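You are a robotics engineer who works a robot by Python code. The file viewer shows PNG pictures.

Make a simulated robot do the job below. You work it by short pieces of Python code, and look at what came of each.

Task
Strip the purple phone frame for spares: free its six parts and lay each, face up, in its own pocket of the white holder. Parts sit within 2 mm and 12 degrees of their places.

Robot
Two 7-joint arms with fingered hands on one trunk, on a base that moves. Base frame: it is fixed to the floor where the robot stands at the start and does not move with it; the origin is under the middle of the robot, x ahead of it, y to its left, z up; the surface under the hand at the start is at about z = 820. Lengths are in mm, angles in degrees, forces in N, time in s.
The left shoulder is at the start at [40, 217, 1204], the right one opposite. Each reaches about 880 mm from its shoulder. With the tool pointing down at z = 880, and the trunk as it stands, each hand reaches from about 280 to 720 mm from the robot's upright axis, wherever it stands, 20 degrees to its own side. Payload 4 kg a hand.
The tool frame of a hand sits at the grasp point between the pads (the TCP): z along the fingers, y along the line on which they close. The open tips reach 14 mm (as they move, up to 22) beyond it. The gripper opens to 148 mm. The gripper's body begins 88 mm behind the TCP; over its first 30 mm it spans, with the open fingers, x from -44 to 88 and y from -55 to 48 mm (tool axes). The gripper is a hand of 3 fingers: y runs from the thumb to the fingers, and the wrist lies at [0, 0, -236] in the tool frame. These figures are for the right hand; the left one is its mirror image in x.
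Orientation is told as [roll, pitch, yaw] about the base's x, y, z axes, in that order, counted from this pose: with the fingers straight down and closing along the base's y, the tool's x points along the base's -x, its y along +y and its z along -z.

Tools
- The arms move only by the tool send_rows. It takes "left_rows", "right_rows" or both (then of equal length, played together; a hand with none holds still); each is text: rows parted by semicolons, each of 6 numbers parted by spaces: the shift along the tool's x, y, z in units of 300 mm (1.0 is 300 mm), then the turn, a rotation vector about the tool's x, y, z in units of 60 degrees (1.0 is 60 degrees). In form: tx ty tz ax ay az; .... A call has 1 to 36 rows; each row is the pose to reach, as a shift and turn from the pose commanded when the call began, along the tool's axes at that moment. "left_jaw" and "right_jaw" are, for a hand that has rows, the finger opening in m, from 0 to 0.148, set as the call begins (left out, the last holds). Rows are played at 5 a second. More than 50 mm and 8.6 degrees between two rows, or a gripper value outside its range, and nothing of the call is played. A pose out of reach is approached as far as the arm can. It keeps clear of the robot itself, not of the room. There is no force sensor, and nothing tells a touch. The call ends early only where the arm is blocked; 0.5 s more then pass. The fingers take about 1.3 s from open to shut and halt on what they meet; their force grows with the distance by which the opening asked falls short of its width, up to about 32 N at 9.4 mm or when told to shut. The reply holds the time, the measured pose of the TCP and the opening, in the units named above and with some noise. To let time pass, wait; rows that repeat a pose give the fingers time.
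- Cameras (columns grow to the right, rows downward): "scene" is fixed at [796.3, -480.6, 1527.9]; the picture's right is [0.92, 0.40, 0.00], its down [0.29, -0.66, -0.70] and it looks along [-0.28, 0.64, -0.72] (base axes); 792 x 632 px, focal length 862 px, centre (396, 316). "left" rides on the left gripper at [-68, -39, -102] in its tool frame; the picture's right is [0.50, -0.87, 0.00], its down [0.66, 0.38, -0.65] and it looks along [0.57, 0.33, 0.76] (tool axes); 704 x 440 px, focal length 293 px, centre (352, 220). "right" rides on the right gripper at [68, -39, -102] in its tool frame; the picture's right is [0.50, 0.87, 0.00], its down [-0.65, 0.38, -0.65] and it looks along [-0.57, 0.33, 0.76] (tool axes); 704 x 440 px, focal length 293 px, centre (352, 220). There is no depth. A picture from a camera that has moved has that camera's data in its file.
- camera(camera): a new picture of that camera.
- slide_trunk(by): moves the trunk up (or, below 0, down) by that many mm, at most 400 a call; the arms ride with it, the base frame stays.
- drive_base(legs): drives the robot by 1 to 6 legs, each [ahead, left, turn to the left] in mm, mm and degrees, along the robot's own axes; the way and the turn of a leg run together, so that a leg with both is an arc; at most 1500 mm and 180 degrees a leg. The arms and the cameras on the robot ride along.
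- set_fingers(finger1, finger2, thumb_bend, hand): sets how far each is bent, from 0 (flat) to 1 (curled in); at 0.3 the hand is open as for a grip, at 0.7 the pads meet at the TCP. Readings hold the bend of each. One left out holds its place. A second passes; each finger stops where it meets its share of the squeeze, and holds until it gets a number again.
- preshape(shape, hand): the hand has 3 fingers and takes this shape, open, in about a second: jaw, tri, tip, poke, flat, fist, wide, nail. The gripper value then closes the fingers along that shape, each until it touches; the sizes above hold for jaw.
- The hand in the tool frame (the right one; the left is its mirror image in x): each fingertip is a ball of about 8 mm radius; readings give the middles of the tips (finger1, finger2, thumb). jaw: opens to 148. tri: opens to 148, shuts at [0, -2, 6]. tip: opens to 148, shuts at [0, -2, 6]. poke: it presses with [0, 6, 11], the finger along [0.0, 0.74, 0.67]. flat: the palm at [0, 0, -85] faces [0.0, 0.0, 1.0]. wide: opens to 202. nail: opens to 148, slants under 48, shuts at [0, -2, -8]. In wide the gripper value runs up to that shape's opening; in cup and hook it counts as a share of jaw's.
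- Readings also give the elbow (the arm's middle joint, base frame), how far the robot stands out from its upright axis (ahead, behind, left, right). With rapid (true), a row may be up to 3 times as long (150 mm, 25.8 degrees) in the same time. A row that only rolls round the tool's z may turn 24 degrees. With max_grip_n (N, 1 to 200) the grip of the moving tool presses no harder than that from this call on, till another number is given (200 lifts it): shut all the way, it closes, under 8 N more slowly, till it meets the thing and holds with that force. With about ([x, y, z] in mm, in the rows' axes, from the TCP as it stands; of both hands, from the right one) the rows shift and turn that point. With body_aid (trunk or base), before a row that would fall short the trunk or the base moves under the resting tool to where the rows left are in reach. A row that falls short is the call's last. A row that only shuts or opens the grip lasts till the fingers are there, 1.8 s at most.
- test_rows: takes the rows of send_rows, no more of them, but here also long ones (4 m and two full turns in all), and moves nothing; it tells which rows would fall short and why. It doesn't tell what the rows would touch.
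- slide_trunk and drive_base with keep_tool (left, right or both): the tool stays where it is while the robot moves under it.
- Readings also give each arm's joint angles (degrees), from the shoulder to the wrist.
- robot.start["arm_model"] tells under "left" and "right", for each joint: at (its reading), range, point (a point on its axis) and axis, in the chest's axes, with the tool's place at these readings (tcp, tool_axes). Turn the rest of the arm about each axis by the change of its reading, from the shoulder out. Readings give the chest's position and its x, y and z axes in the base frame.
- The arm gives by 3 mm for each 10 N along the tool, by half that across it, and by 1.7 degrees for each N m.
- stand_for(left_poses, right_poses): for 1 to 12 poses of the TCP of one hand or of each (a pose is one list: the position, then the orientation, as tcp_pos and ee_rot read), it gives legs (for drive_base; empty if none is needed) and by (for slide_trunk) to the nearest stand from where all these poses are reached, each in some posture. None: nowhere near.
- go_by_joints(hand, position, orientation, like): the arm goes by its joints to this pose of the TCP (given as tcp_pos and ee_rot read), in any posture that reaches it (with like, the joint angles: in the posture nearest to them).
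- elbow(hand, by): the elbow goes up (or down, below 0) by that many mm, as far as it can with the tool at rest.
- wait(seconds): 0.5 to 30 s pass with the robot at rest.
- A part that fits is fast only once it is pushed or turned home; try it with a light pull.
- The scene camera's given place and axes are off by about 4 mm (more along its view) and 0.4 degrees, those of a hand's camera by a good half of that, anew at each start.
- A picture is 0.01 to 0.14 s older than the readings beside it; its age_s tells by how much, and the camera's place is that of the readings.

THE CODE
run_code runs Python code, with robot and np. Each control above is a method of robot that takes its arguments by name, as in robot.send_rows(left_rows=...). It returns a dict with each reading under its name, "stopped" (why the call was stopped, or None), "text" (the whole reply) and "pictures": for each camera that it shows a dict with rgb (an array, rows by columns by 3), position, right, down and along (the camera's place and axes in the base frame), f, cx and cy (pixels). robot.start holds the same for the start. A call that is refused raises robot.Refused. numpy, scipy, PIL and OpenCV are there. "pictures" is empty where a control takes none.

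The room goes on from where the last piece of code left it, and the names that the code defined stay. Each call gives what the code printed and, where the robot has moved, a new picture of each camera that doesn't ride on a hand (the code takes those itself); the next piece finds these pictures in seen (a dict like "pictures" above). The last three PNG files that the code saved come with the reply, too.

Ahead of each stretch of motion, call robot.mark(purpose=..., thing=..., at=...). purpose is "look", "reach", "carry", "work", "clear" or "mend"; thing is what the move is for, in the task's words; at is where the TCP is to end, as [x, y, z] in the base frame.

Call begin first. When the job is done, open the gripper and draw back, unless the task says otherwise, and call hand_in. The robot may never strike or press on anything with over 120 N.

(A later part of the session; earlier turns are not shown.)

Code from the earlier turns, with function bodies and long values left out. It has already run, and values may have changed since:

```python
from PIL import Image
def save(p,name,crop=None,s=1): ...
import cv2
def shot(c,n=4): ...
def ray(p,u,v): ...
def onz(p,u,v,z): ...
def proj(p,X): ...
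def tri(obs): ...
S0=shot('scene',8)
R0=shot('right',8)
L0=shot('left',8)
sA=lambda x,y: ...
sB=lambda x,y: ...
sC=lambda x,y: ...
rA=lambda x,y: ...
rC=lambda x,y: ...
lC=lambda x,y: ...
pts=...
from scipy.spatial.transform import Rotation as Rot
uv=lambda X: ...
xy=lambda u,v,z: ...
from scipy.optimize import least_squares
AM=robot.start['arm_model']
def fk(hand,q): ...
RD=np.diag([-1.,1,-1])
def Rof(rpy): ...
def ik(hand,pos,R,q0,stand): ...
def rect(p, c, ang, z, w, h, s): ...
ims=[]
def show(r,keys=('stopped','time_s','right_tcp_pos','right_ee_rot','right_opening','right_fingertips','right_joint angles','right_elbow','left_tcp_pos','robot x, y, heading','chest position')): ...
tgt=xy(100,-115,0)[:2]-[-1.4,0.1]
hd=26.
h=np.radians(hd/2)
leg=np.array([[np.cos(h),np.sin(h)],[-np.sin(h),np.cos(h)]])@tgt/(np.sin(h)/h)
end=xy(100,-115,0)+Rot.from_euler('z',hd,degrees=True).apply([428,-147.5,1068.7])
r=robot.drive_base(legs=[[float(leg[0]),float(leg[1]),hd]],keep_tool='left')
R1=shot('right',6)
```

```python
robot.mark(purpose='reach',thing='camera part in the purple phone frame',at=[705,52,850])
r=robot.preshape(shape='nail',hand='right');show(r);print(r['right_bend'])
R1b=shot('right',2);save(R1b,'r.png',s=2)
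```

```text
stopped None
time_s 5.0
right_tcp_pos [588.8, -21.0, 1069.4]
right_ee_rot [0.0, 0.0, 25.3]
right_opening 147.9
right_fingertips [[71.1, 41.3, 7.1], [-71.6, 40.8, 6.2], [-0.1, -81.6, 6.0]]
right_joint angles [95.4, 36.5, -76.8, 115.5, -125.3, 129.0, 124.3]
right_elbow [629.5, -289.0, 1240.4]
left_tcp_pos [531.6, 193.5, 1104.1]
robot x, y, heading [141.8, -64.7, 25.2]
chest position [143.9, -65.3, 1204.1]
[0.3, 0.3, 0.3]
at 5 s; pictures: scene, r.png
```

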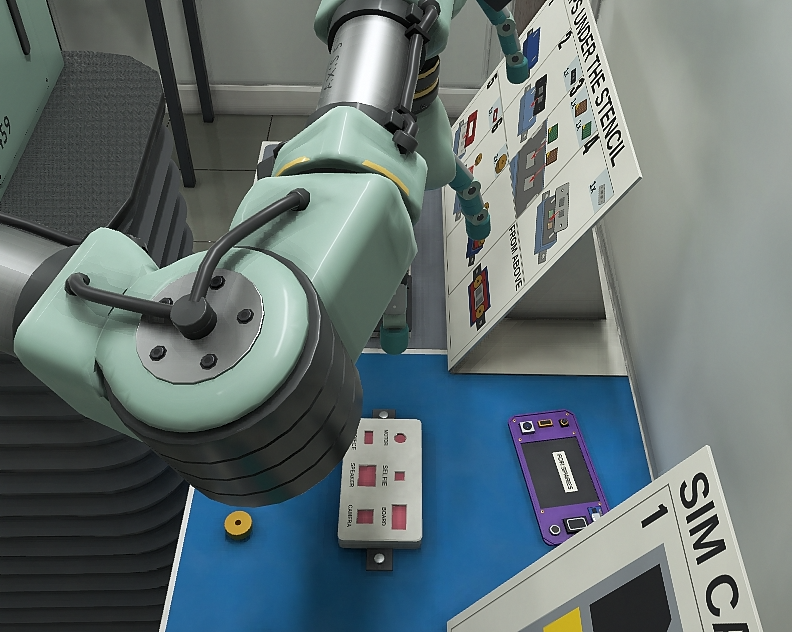

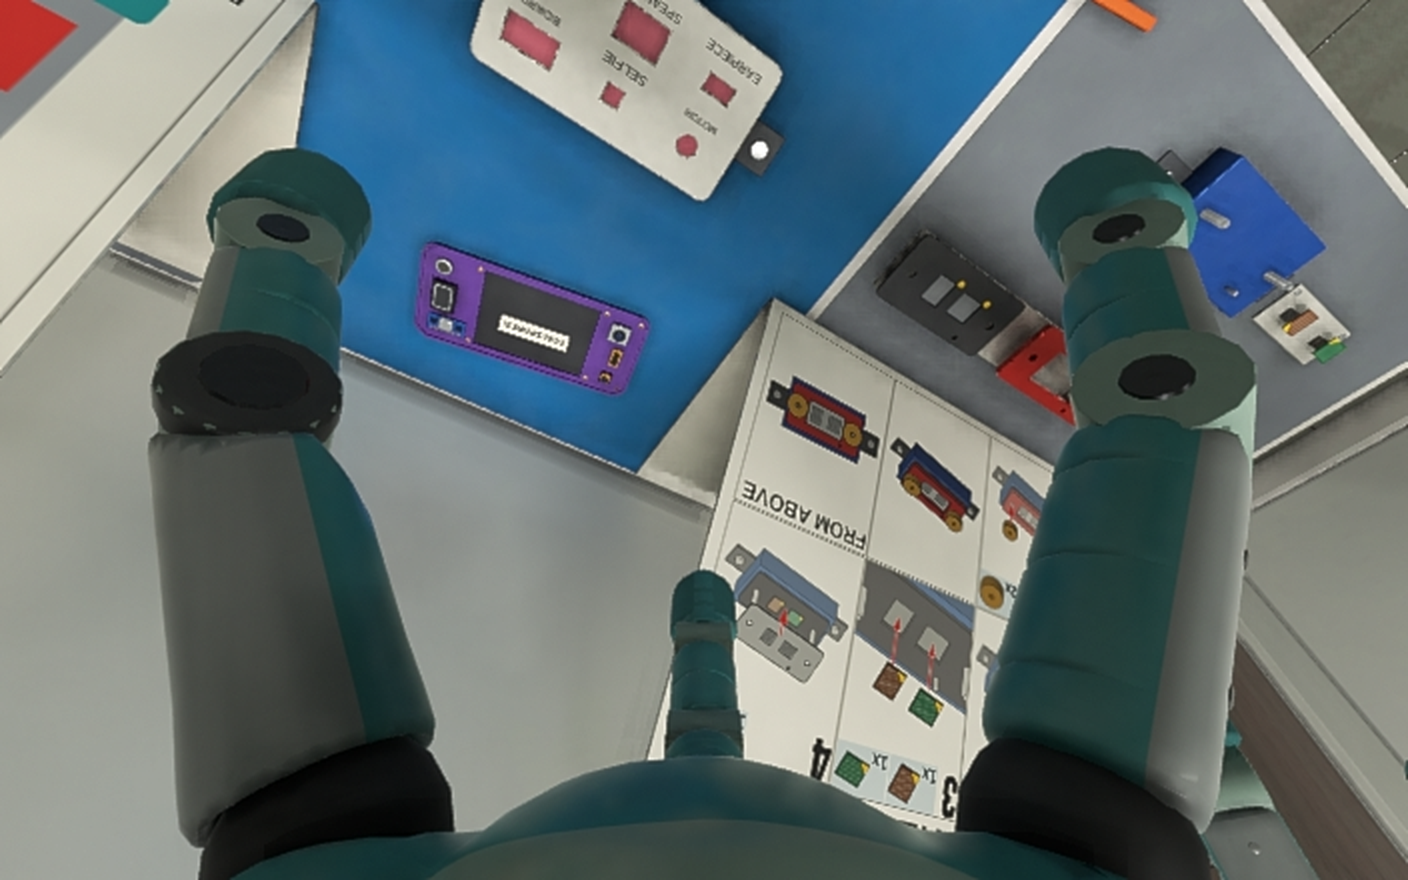

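```python
from scipy.spatial.transform import Slerp
LAST={'r':r}
CMD={h:[np.array(r[h+'_tcp_pos'],float),Rof(r[h+'_ee_rot'])] for h in ('left','right')}
def rows_for(hand,poses):
    p0,R0_=CMD[hand];out=[]
    for p,R in poses:
        t=R0_.T@(np.asarray(p)-p0)/300;a=Rot.from_matrix(R0_.T@R).as_rotvec(degrees=True)/60
        out.append(' '.join('%.6f'%x for x in np.r_[t,a]))
    return ';'.join(out)
def seg(p0,R0_,p1,R1_,step=30,astep=7.5,n=None,ease=True):
    d=np.linalg.norm(np.asarray(p1)-p0);a=np.degrees(Rot.from_matrix(R0_.T@R1_).magnitude())
    if n is None: n=max(1,int(np.ceil(max(d/step,a/astep)*(1.3 if ease else 1))))
    sl=Slerp([0,1],Rot.from_matrix([R0_,R1_]));out=[]
    for i in range(1,n+1):
        s=i/n
        if ease: s=0.5*s+0.5*(3*s*s-2*s**3)
        out.append((p0+(np.asarray(p1)-p0)*s,sl(s).as_matrix()))
    return out
def play(poses,hand='right',jaw=None,test=False,**kw):
    a={hand+'_rows':rows_for(hand,poses)}
    if test: return robot.test_rows(**a)
    if jaw is not None: a[hand+'_jaw']=float(jaw)/1000
    r=robot.send_rows(**a,**kw);LAST['r']=r
    if r['stopped']: print('STOPPED',r['text'])
    CMD[hand]=[np.array(poses[-1][0],float),poses[-1][1]]
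    return r
def goto(p,yaw,jaw=None,step=30,n=None,ease=True,test=False,**kw):
    R=Rof([0,0,yaw]) if np.isscalar(yaw) else Rof(yaw)
    return play(seg(*CMD['right'],np.array(p,float),R,step,n=n,ease=ease),jaw=jaw,test=test,**kw)
def shot(c='right',n=5):
    rs=[robot.camera(camera=c) for i in range(n)];ps=[x['pictures'][c] for x in rs]
    p=dict(ps[-1]); p['rgb']=np.mean([q['rgb'].astype(float) for q in ps],0).round().astype(np.uint8)
    for k in ['position','right','down','along']: p[k]=np.mean([q[k] for q in ps],0)
    rr=[x for x in rs if 'right_tcp_pos' in x] or [LAST['r']]
    p['tcp']=np.mean([x['right_tcp_pos'] for x in rr],0);p['rot']=np.mean([x['right_ee_rot'] for x in rr],0)
    p['tips']=np.mean([x['right_fingertips'] for x in rr],0);p['open']=np.mean([x['right_opening'] for x in rr])
    return p
print(goto([795,-20,830],32.6,test=True)['text'])
robot.mark(purpose='reach',thing='camera part in the purple phone frame',at=[645,5,925])
r=goto([645,5,925],30,jaw=24,step=35);show(r);print(r['right_bend'])
R2=shot();save(R2,'r.png',s=2);print(R2['tcp'],R2['rot'],R2['tips'])
print(robot.camera(camera='right')['text'])
```

```text
every row is in reach
right fingertips at the last pose, as now bent (base frame): [[711.0, -23.0, 825.0], [831.0, 53.0, 825.0], [837.0, -89.0, 825.0]]
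stopped None
time_s 7.7
right_tcp_pos [645.3, 4.3, 925.7]
right_ee_rot [0.1, 0.2, 29.9]
right_opening 23.1
right_fingertips [[13.9, 8.2, -9.6], [-13.9, 8.0, -9.6], [0.2, -18.6, -8.6]]
right_joint angles [80.7, 34.4, -83.9, 103.6, -134.5, 113.0, 116.7]
right_elbow [628.7, -277.2, 1156.3]
left_tcp_pos [531.6, 193.6, 1104.1]
robot x, y, heading [141.8, -64.7, 25.2]
chest position [144.0, -65.2, 1204.1]
[0.71, 0.71, 0.57]
[645.3   4.3 925.7] [ 0.1  0.2 29.9] [[ 13.9   8.2  -9.6]
 [-13.9   8.   -9.6]
 [  0.2 -18.6  -8.6]]
taken
at 8 s; pictures: scene, r.png
```

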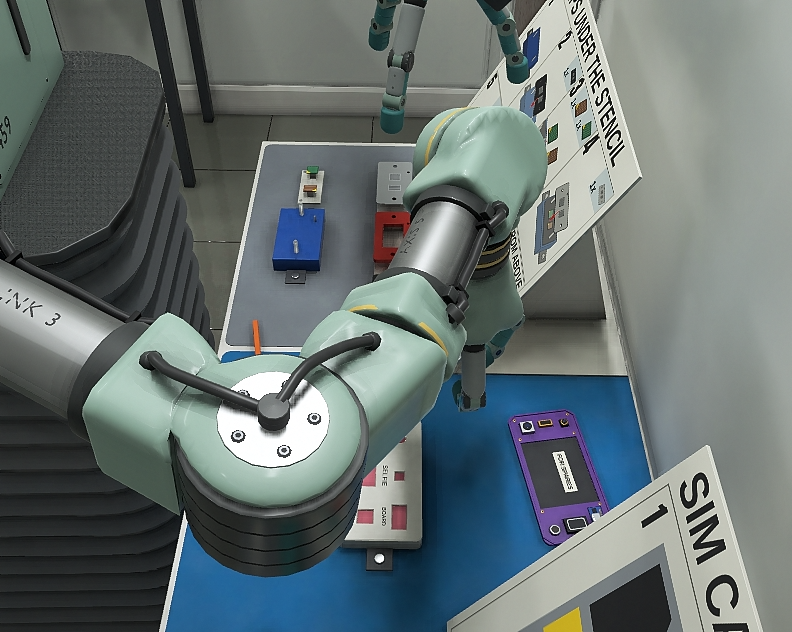

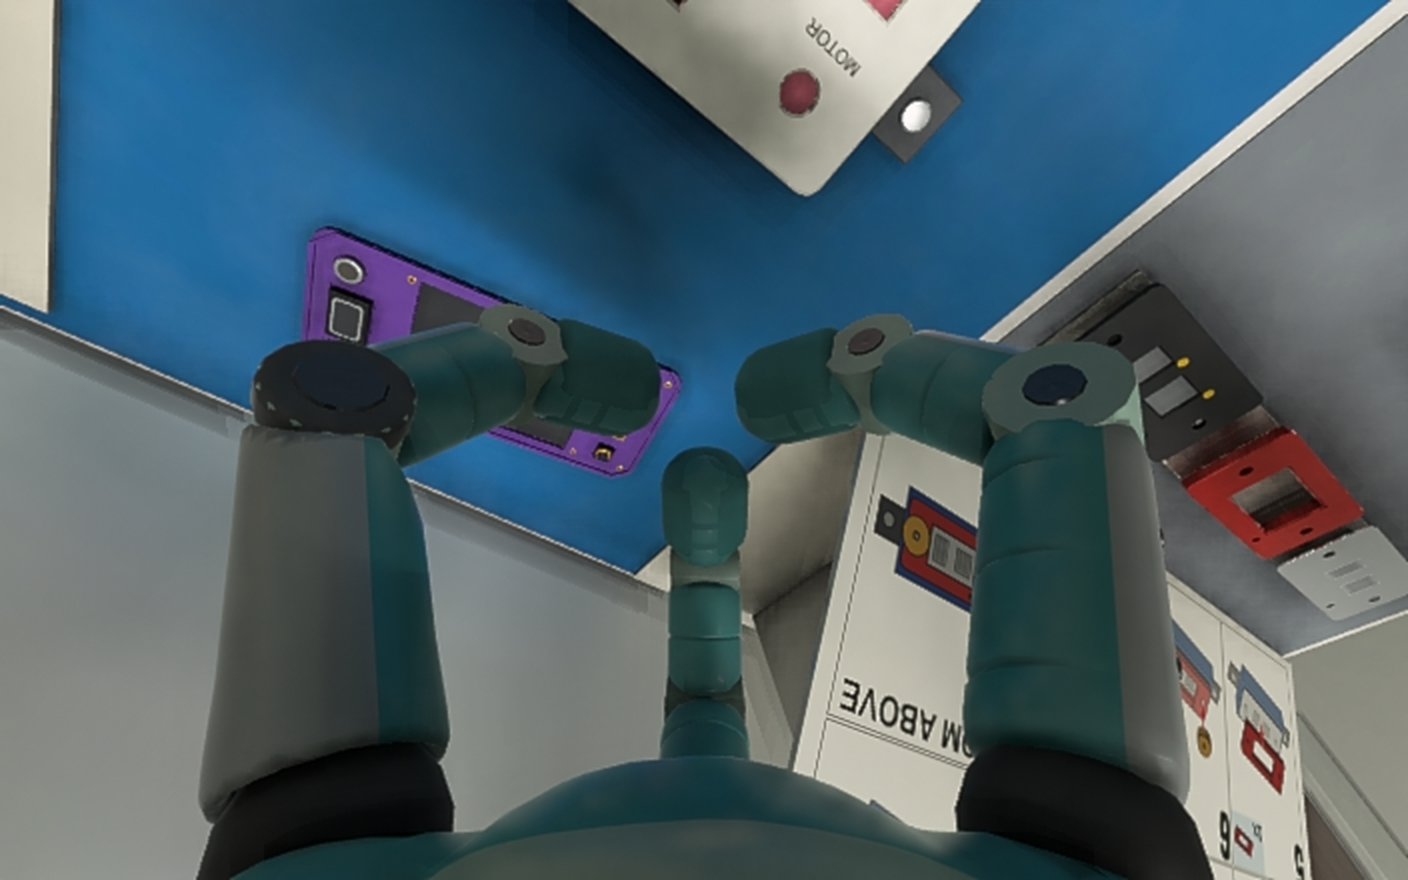

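```python
from PIL import ImageDraw
def overlay(p,name,crop,s,polys=(),pts=(),gain=1.0,gamma=1.0):
    a=(np.clip((p['rgb']/255.*gain),0,1)**gamma*255).astype(np.uint8)
    im=Image.fromarray(a).crop(crop);im=im.resize((im.width*s,im.height*s),Image.BICUBIC);d=ImageDraw.Draw(im)
    f=lambda q:[tuple(x) for x in (np.atleast_2d(q)-crop[:2])*s]
    for P_,c in polys: d.line(f(proj(p,P_)),fill=c,width=1)
    for X,c in pts:
        x,y=f(proj(p,X))[0];d.line([x-5,y,x+5,y],fill=c);d.line([x,y-5,x,y+5],fill=c)
    if name: im.save(name)
    return im
def sphere(p,C,r):
    d=C-p['position'];D=np.linalg.norm(d);d=d/D;e1=np.cross(d,[0,1,0]);e1/=np.linalg.norm(e1);e2=np.cross(d,e1)
    t=np.linspace(0,2*np.pi,60)[:,None]
    return C-d*r*r/D+r*np.sqrt(1-r*r/D/D)*(np.cos(t)*e1+np.sin(t)*e2)
def tipsW(p): return p['tcp']+p['tips']@Rof(p['rot']).T
overlay(R2,'a.png',(230,140,480,320),6,[(sphere(R2,C,8),'red') for C in tipsW(R2)],[(C,'red') for C in tipsW(R2)]+[(R2['tcp'],'yellow')],gain=1.5,gamma=0.6)
overlay(R1,'b.png',(195,110,335,205),10)
S2=shot('scene',4);overlay(S2,'c.png',(420,300,560,430),8,gamma=0.7)
```

```text
at 8 s; pictures: a.png, b.png, c.png
```

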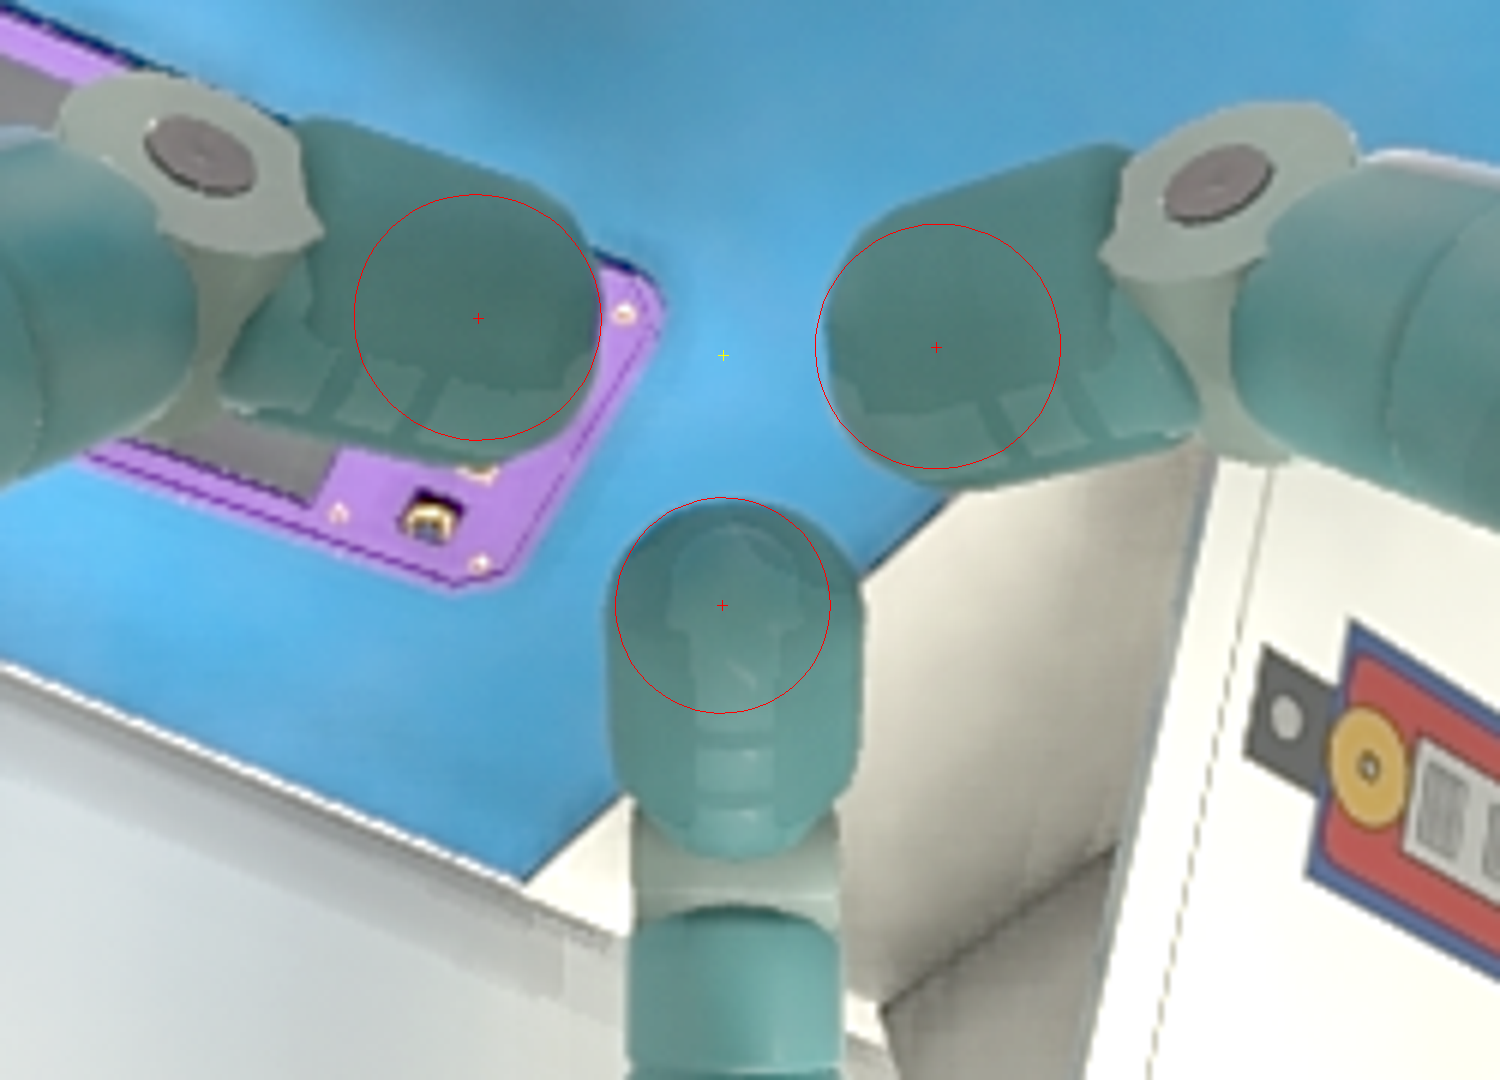

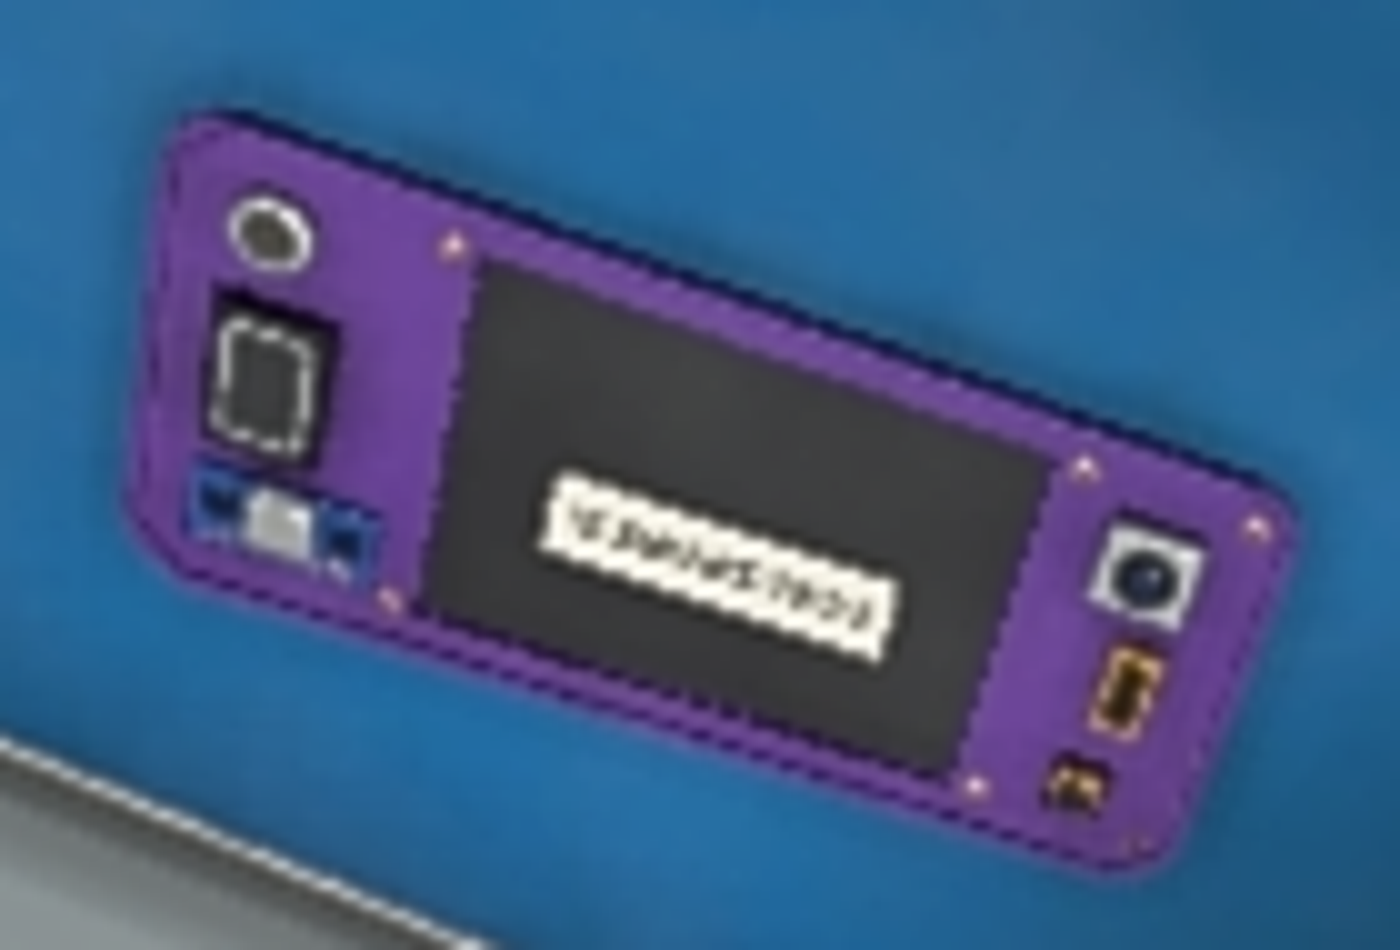

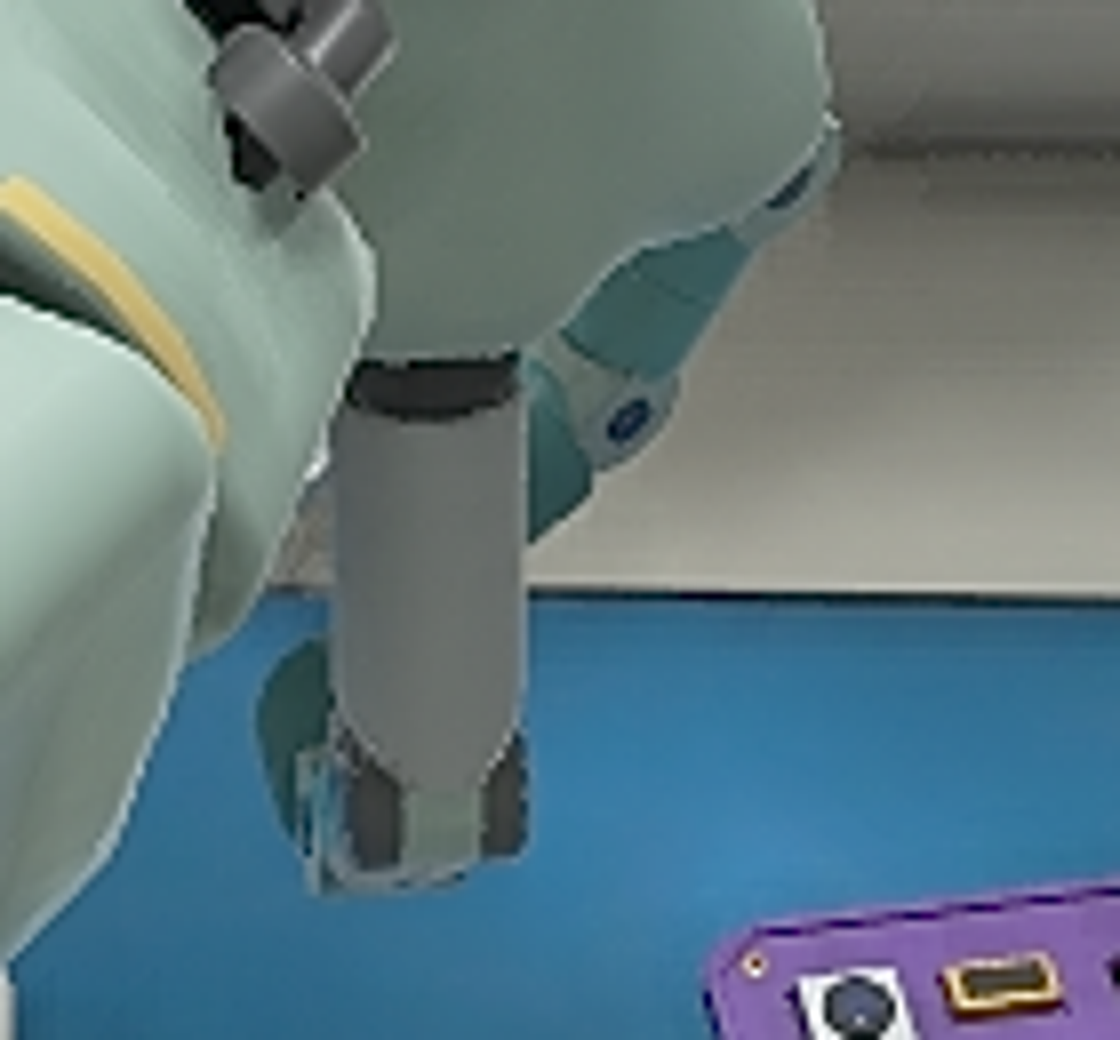

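```python
overlay(R2,'a.png',(145,105,225,180),14,gamma=0.8)
ims=[rect(p,(752,12),32.6-90,824,160,84,9) for p in (S0,R1)]
Image.fromarray(np.vstack(ims)).save('b.png')
overlay(R1,'c.png',(225,0,400,110),8)
```

```text
at 8 s; pictures: a.png, b.png, c.png
```

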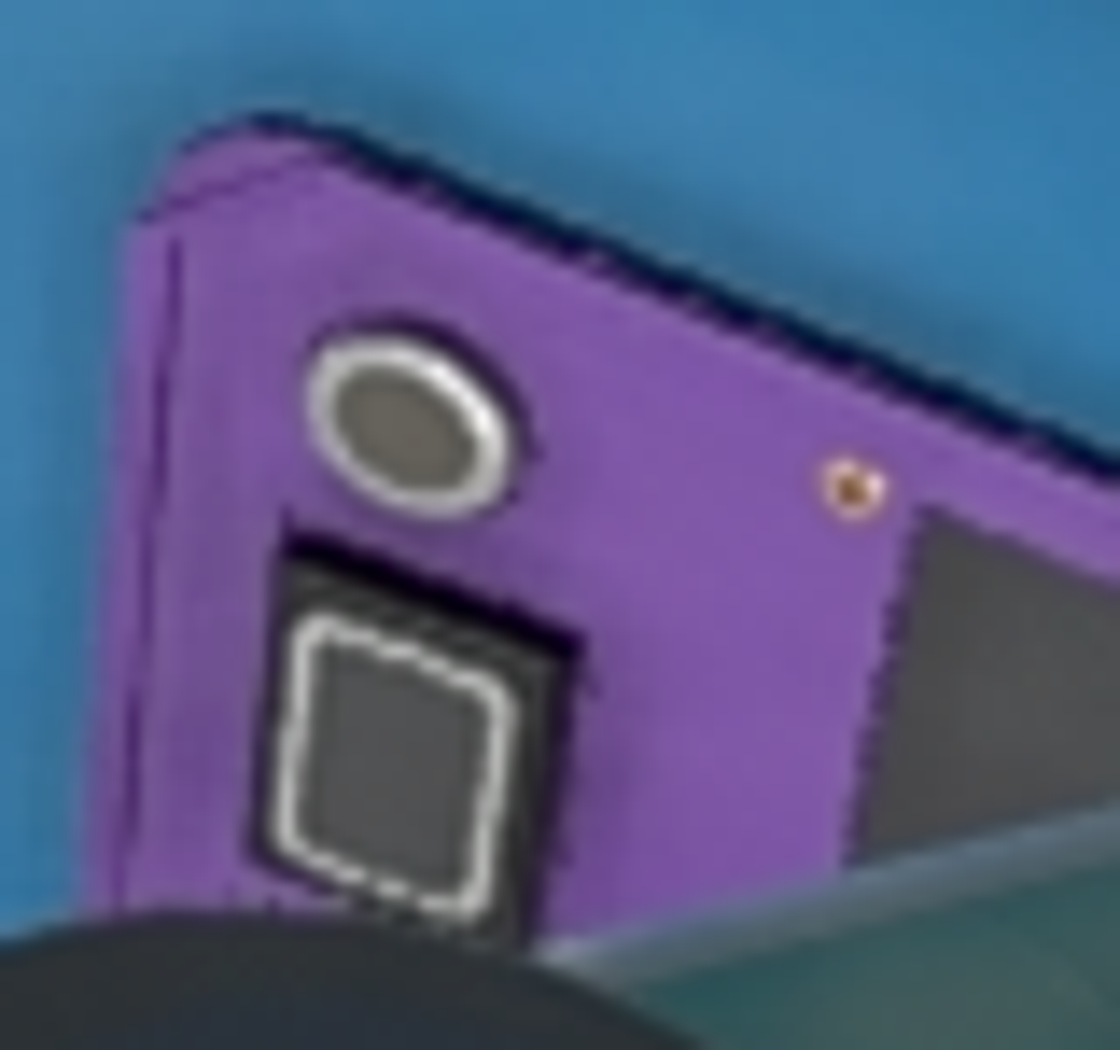

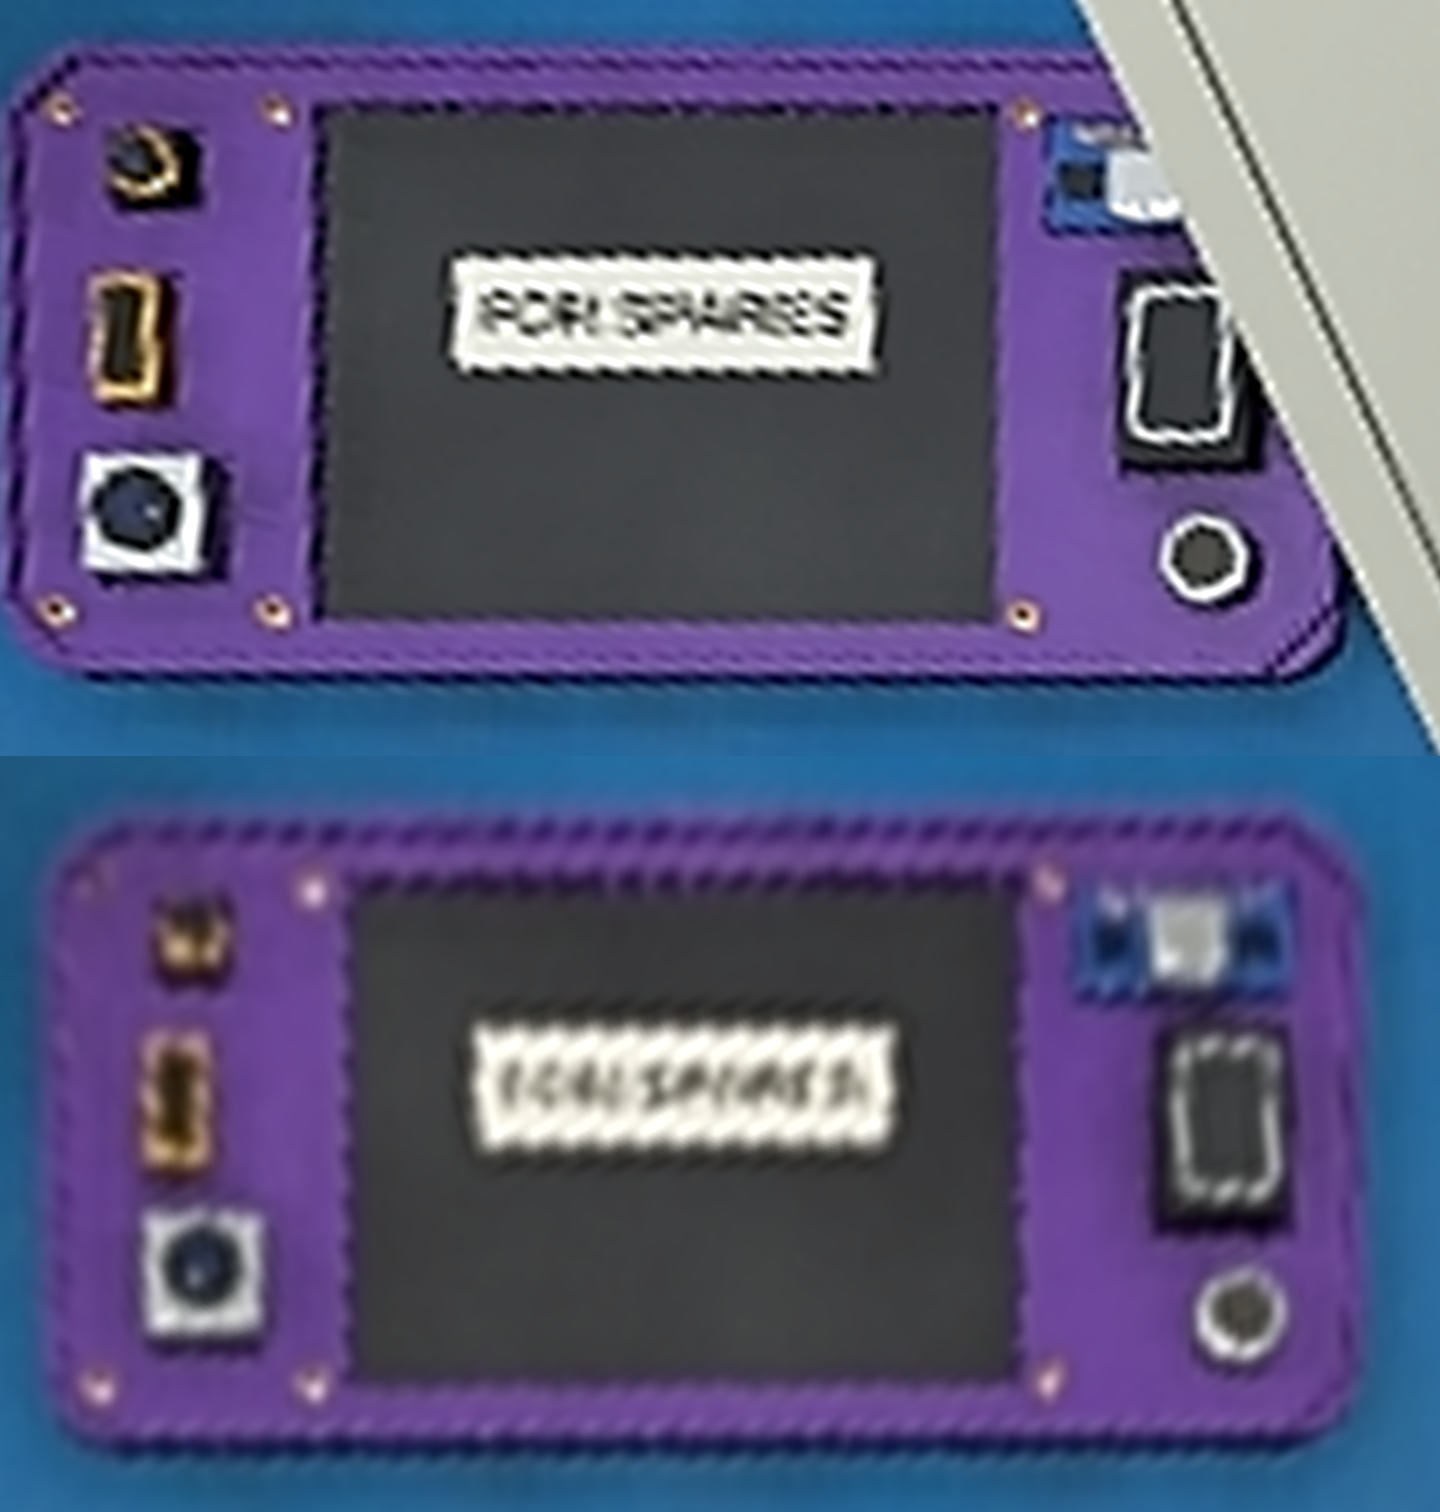

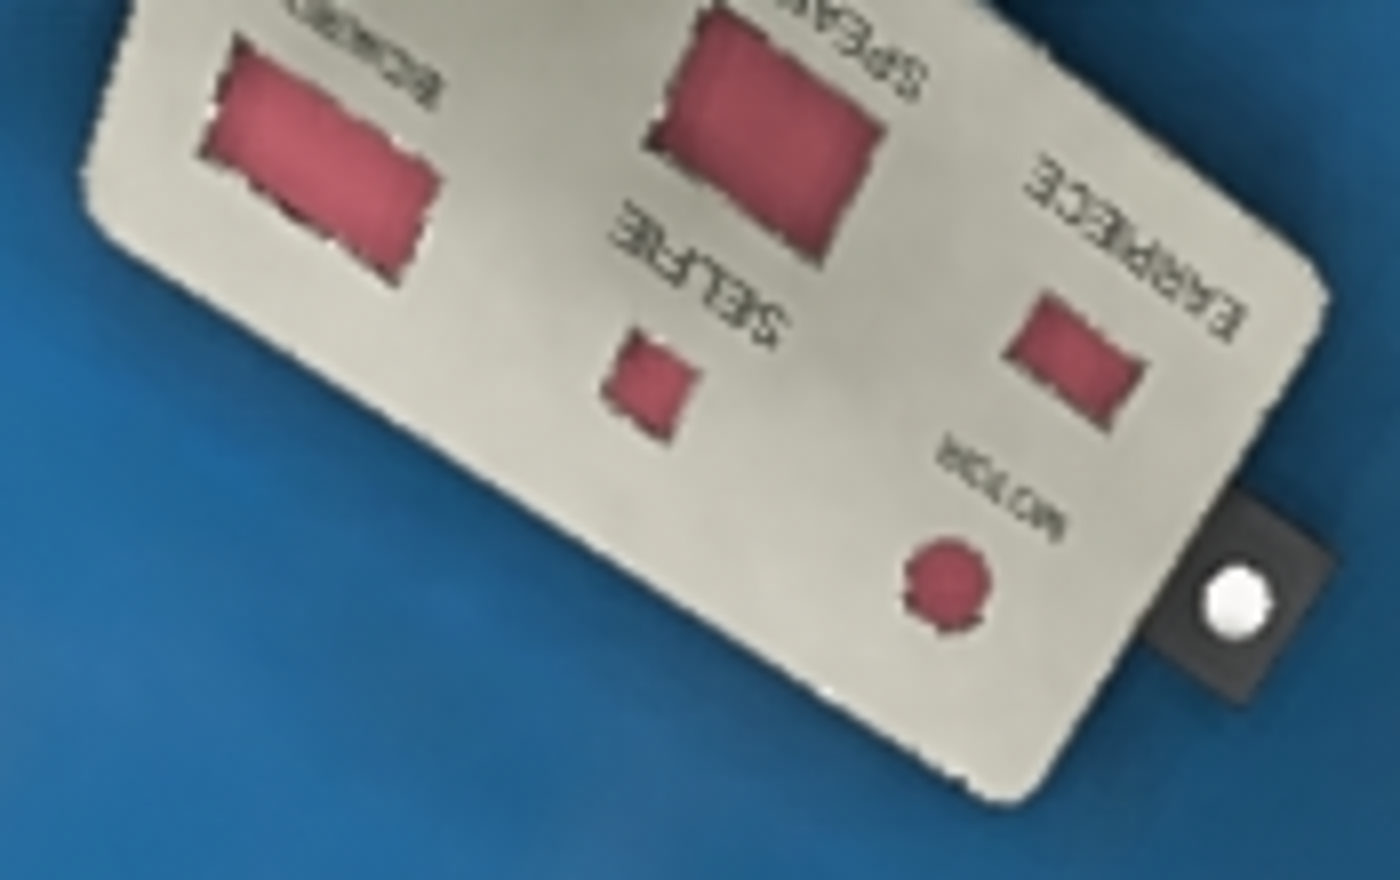

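```python
def armW(r,hand='right',q=None):
    q=r[hand+'_joint angles'] if q is None else q
    C=np.array(r['chest axes']).T;o=np.array(r['chest position']);m=AM[hand]
    R=np.eye(3);t=np.zeros(3);P=[];A=[]
    for i in range(7):
        a=np.array(m['axis'][i]);a=a/np.linalg.norm(a);p=np.array(m['point'][i])
        P.append(C@(R@p+t)+o);A.append(C@R@a)
        Ri=Rot.from_rotvec(a*np.radians(q[i]-m['at'][i])).as_matrix();t=t+R@(p-Ri@p);R=R@Ri
    return np.array(P),np.array(A),C@(R@np.array(m['tcp'])+t)+o
Pj,Aj,tc=armW(LAST['r']);print(Pj,Aj*10,tc)
pol=[(np.array([Pj[3],Pj[5],tc]),'red'),(np.array([Pj[5],Pj[5]+60*Aj[5]]),'yellow'),(np.array([Pj[5],Pj[5]-60*Aj[5]]),'blue'),(sphere(S2,Pj[5],50),'red'),(sphere(S2,Pj[5],65),'orange')]
overlay(S2,'a.png',(360,60,600,430),3,pol)
print(np.array(proj(S2,Pj[5])))
```

```text
[[ 237.3 -183.2 1204.9]
 [ 267.2 -246.7 1204.8]
 [ 374.3 -264.6 1190.2]
 [ 629.2 -277.  1156.4]
 [ 653.  -186.3 1156.6]
 [ 640.4    2.  1165.2]
 [ 640.5    2.1 1110.3]] [[  4.3  -9.   -0. ]
 [ -1.5  -0.7  -9.9]
 [  9.8  -1.6  -1.3]
 [  1.3  -0.4   9.9]
 [ -0.7  10.    0.5]
 [ -7.2   4.8  -5. ]
 [  0.    0.  -10. ]] [640.9   2.7 929.6]
[468.5 164. ]
at 8 s; pictures: a.png
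```

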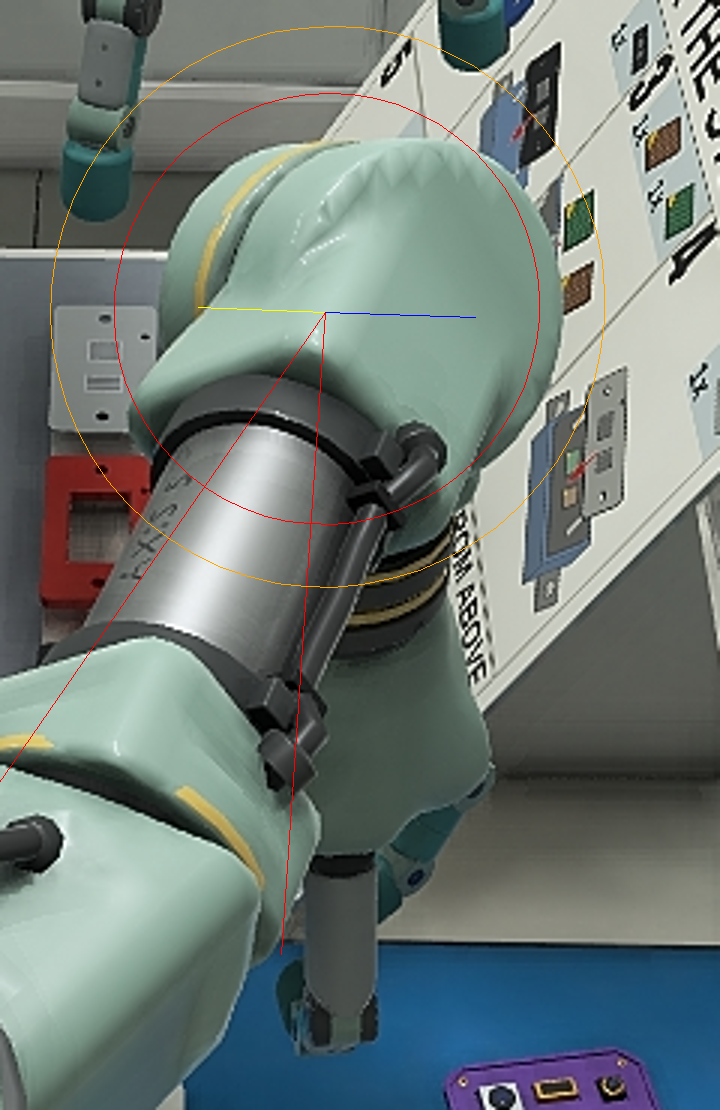

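```python
o1=lambda x,y:(195+x/10,110+y/10); o2=lambda x,y:(225+x/8,y/8); o3=lambda x,y:(145+x/14,105+y/14); o4=lambda x,y:(230+x/6,140+y/6)
OBS=[]  # (picture name, point, u, v, sigma)
PIC={'S0':S0,'R0':R0,'R1':R1,'R2':R2}
for k in ['p_motor','p_selfie','p_board','p_ear','p_spk','p_cam','sc1','sc2','sc3','sc4','sc5','sc6','motor','spk','ear','cam']:
    OBS+= [('S0',k,*pts[k][0][1:],0.3),('R0',k,*pts[k][1][1:],0.4)]
OBS+=[('S0','hscrew',*sB(254,139)[1:],.3),('R0','hscrew',*rA(986,352)[1:],.4)]
for k,q in dict(sc5=(453,245),sc6=(388,600),sc3=(1083,467),sc4=(975,785),sc1=(1255,527),sc2=(1137,845),motor=(271,233),spk=(265,385),cam=(1146,577),ear=(1125,692)).items(): OBS.append(('R1',k,*o1(*q),.3))
for k,q in dict(hscrew=(1237,602),p_motor=(947,585),p_selfie=(651,385),p_ear=(1075,361),p_spk=(765,133),p_board=(320,161)).items(): OBS.append(('R1',k,*o2(*q),.3))
for k,q in dict(sc5=(853,489),motor=(410,427),spk=(394,765)).items(): OBS.append(('R2',k,*o3(*q),.25))
for k,q in dict(sc1=(624,313),sc2=(481,564),sc4=(338,513)).items(): OBS.append(('R2',k,*o4(*q),.3))
OBS+=[('R2','p_motor',799.5/2,92/2,.4),('R2','hscrew',916/2,116/2,.4)]
def cammat(p): return np.array([p['right'],p['down'],p['along']]).T
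def adj(p,d):
    M=cammat(p);u_,_,vt=np.linalg.svd(M);M=u_@vt;q=dict(p);q['position']=p['position']+M@d[:3];M2=M@Rot.from_rotvec(d[3:],degrees=True).as_matrix()
    q['right'],q['down'],q['along']=M2.T;return q
def BA(OBS,extra=None,verbose=True):
    names=sorted({o[1] for o in OBS});pn=sorted({o[0] for o in OBS if o[0][0]=='R'})
    X0=[]
    for k in names:
        ob=[(PIC[o[0]],o[2],o[3]) for o in OBS if o[1]==k]
        X0.append(tri(ob)[0] if len(ob)>1 else onz(*ob[0],825))
    def unpack(x):
        dh,ds=x[:6],x[6:12];dp=x[12:12+6*len(pn)].reshape(-1,6);X=x[12+6*len(pn):].reshape(-1,3)
        C={'S0':adj(S0,ds)}
        for i,k in enumerate(pn): C[k]=adj(PIC[k],dh+dp[i])
        return dh,ds,dp,dict(zip(names,X)),C
    def f(x):
        dh,ds,dp,X,C=unpack(x)
        res=[(proj(C[o[0]],X[o[1]])-o[2:4])/o[4] for o in OBS]
        res+=[dh[:3]/1.5,dh[3:]/.2,ds[:3]/4,ds[3:]/.4,(dp[:,:3]/.2).ravel(),(dp[:,3:]/.05).ravel()]
        if extra: res.append(np.array(extra(X,dh)))
        return np.concatenate(res)
    s=least_squares(f,np.r_[np.zeros(12+6*len(pn)),np.ravel(X0)],loss='soft_l1',f_scale=2)
    dh,ds,dp,X,C=unpack(s.x)
    if verbose:
        cov=np.linalg.inv(s.jac.T@s.jac)
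        with np.printoptions(precision=2):
            print('dh',dh,'+-',np.sqrt(np.diag(cov))[:6]);print('ds',ds);print('rms',np.sqrt(np.mean(s.fun**2)))
            for k in names: print(k,X[k])
    return dh,ds,X,C
DH,DS,X,C=BA(OBS)
tg=np.r_[X['cam'][:2],872]
print(goto(tg,62.6,test=True)['text'])
```

```text
dh [ 0.03 -0.31 -0.73 -0.25  0.25  0.07] +- [1.26 1.34 1.39 0.11 0.13 0.16]
ds [-0.1  -0.17  3.73 -0.3   0.03 -0.57]
rms 0.4891843489833326
cam [706.84  54.   826.44]
ear [721.96  67.31 824.5 ]
hscrew [569.21   9.05 824.1 ]
motor [766.29 -45.07 823.48]
p_board [633.58 -98.19 834.13]
p_cam [ 605.54 -110.17  834.23]
p_ear [570.74 -29.48 834.57]
p_motor [598.96 -17.56 834.57]
p_selfie [616.3  -57.71 834.28]
p_spk [587.99 -70.1  834.22]
sc1 [692.09  58.5  822.25]
sc2 [739.06  89.18 822.04]
sc3 [704.95  38.18 822.28]
sc4 [751.7   68.41 822.38]
sc5 [749.92 -30.7  821.91]
sc6 [796.54  -1.04 822.43]
spk [782.87 -32.19 824.84]
every row is in reach
right fingertips at the last pose, as now bent (base frame): [[692.0, 46.0, 883.0], [705.0, 71.0, 883.0], [722.0, 46.0, 882.0]]
at 8 s; pictures: scene
```

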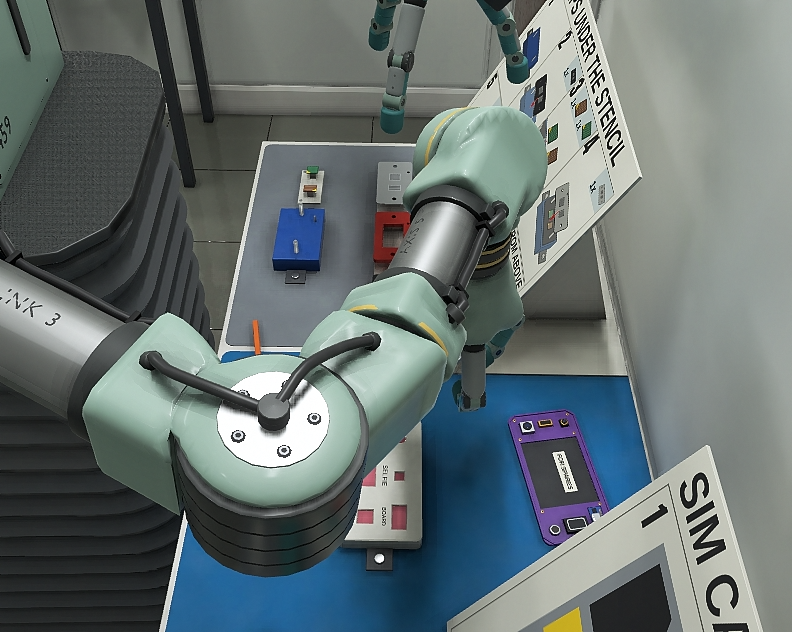

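```python
robot.mark(purpose='reach',thing='camera part in the purple phone frame',at=tg.round(1).tolist())
r=goto(tg,62.6,jaw=28,step=25);show(r);print(r['right_bend'])
R3=shot();PIC['R3']=R3;save(R3,'r.png',s=2)
overlay(R3,'a.png',(220,30,460,260),6,gamma=0.8)
```

```text
stopped None
time_s 9.5
right_tcp_pos [704.7, 54.0, 871.4]
right_ee_rot [0.0, 0.1, 62.6]
right_opening 27.3
right_fingertips [[19.3, 10.9, -7.8], [-18.8, 11.9, -7.6], [0.4, -22.4, -7.7]]
right_joint angles [80.1, 24.8, -90.6, 80.2, -129.4, 100.8, 77.2]
right_elbow [627.3, -215.9, 1147.7]
left_tcp_pos [531.5, 193.7, 1104.1]
robot x, y, heading [141.8, -64.7, 25.2]
chest position [143.8, -64.9, 1203.0]
[0.67, 0.67, 0.56]
at 10 s; pictures: scene, r.png, a.png
```

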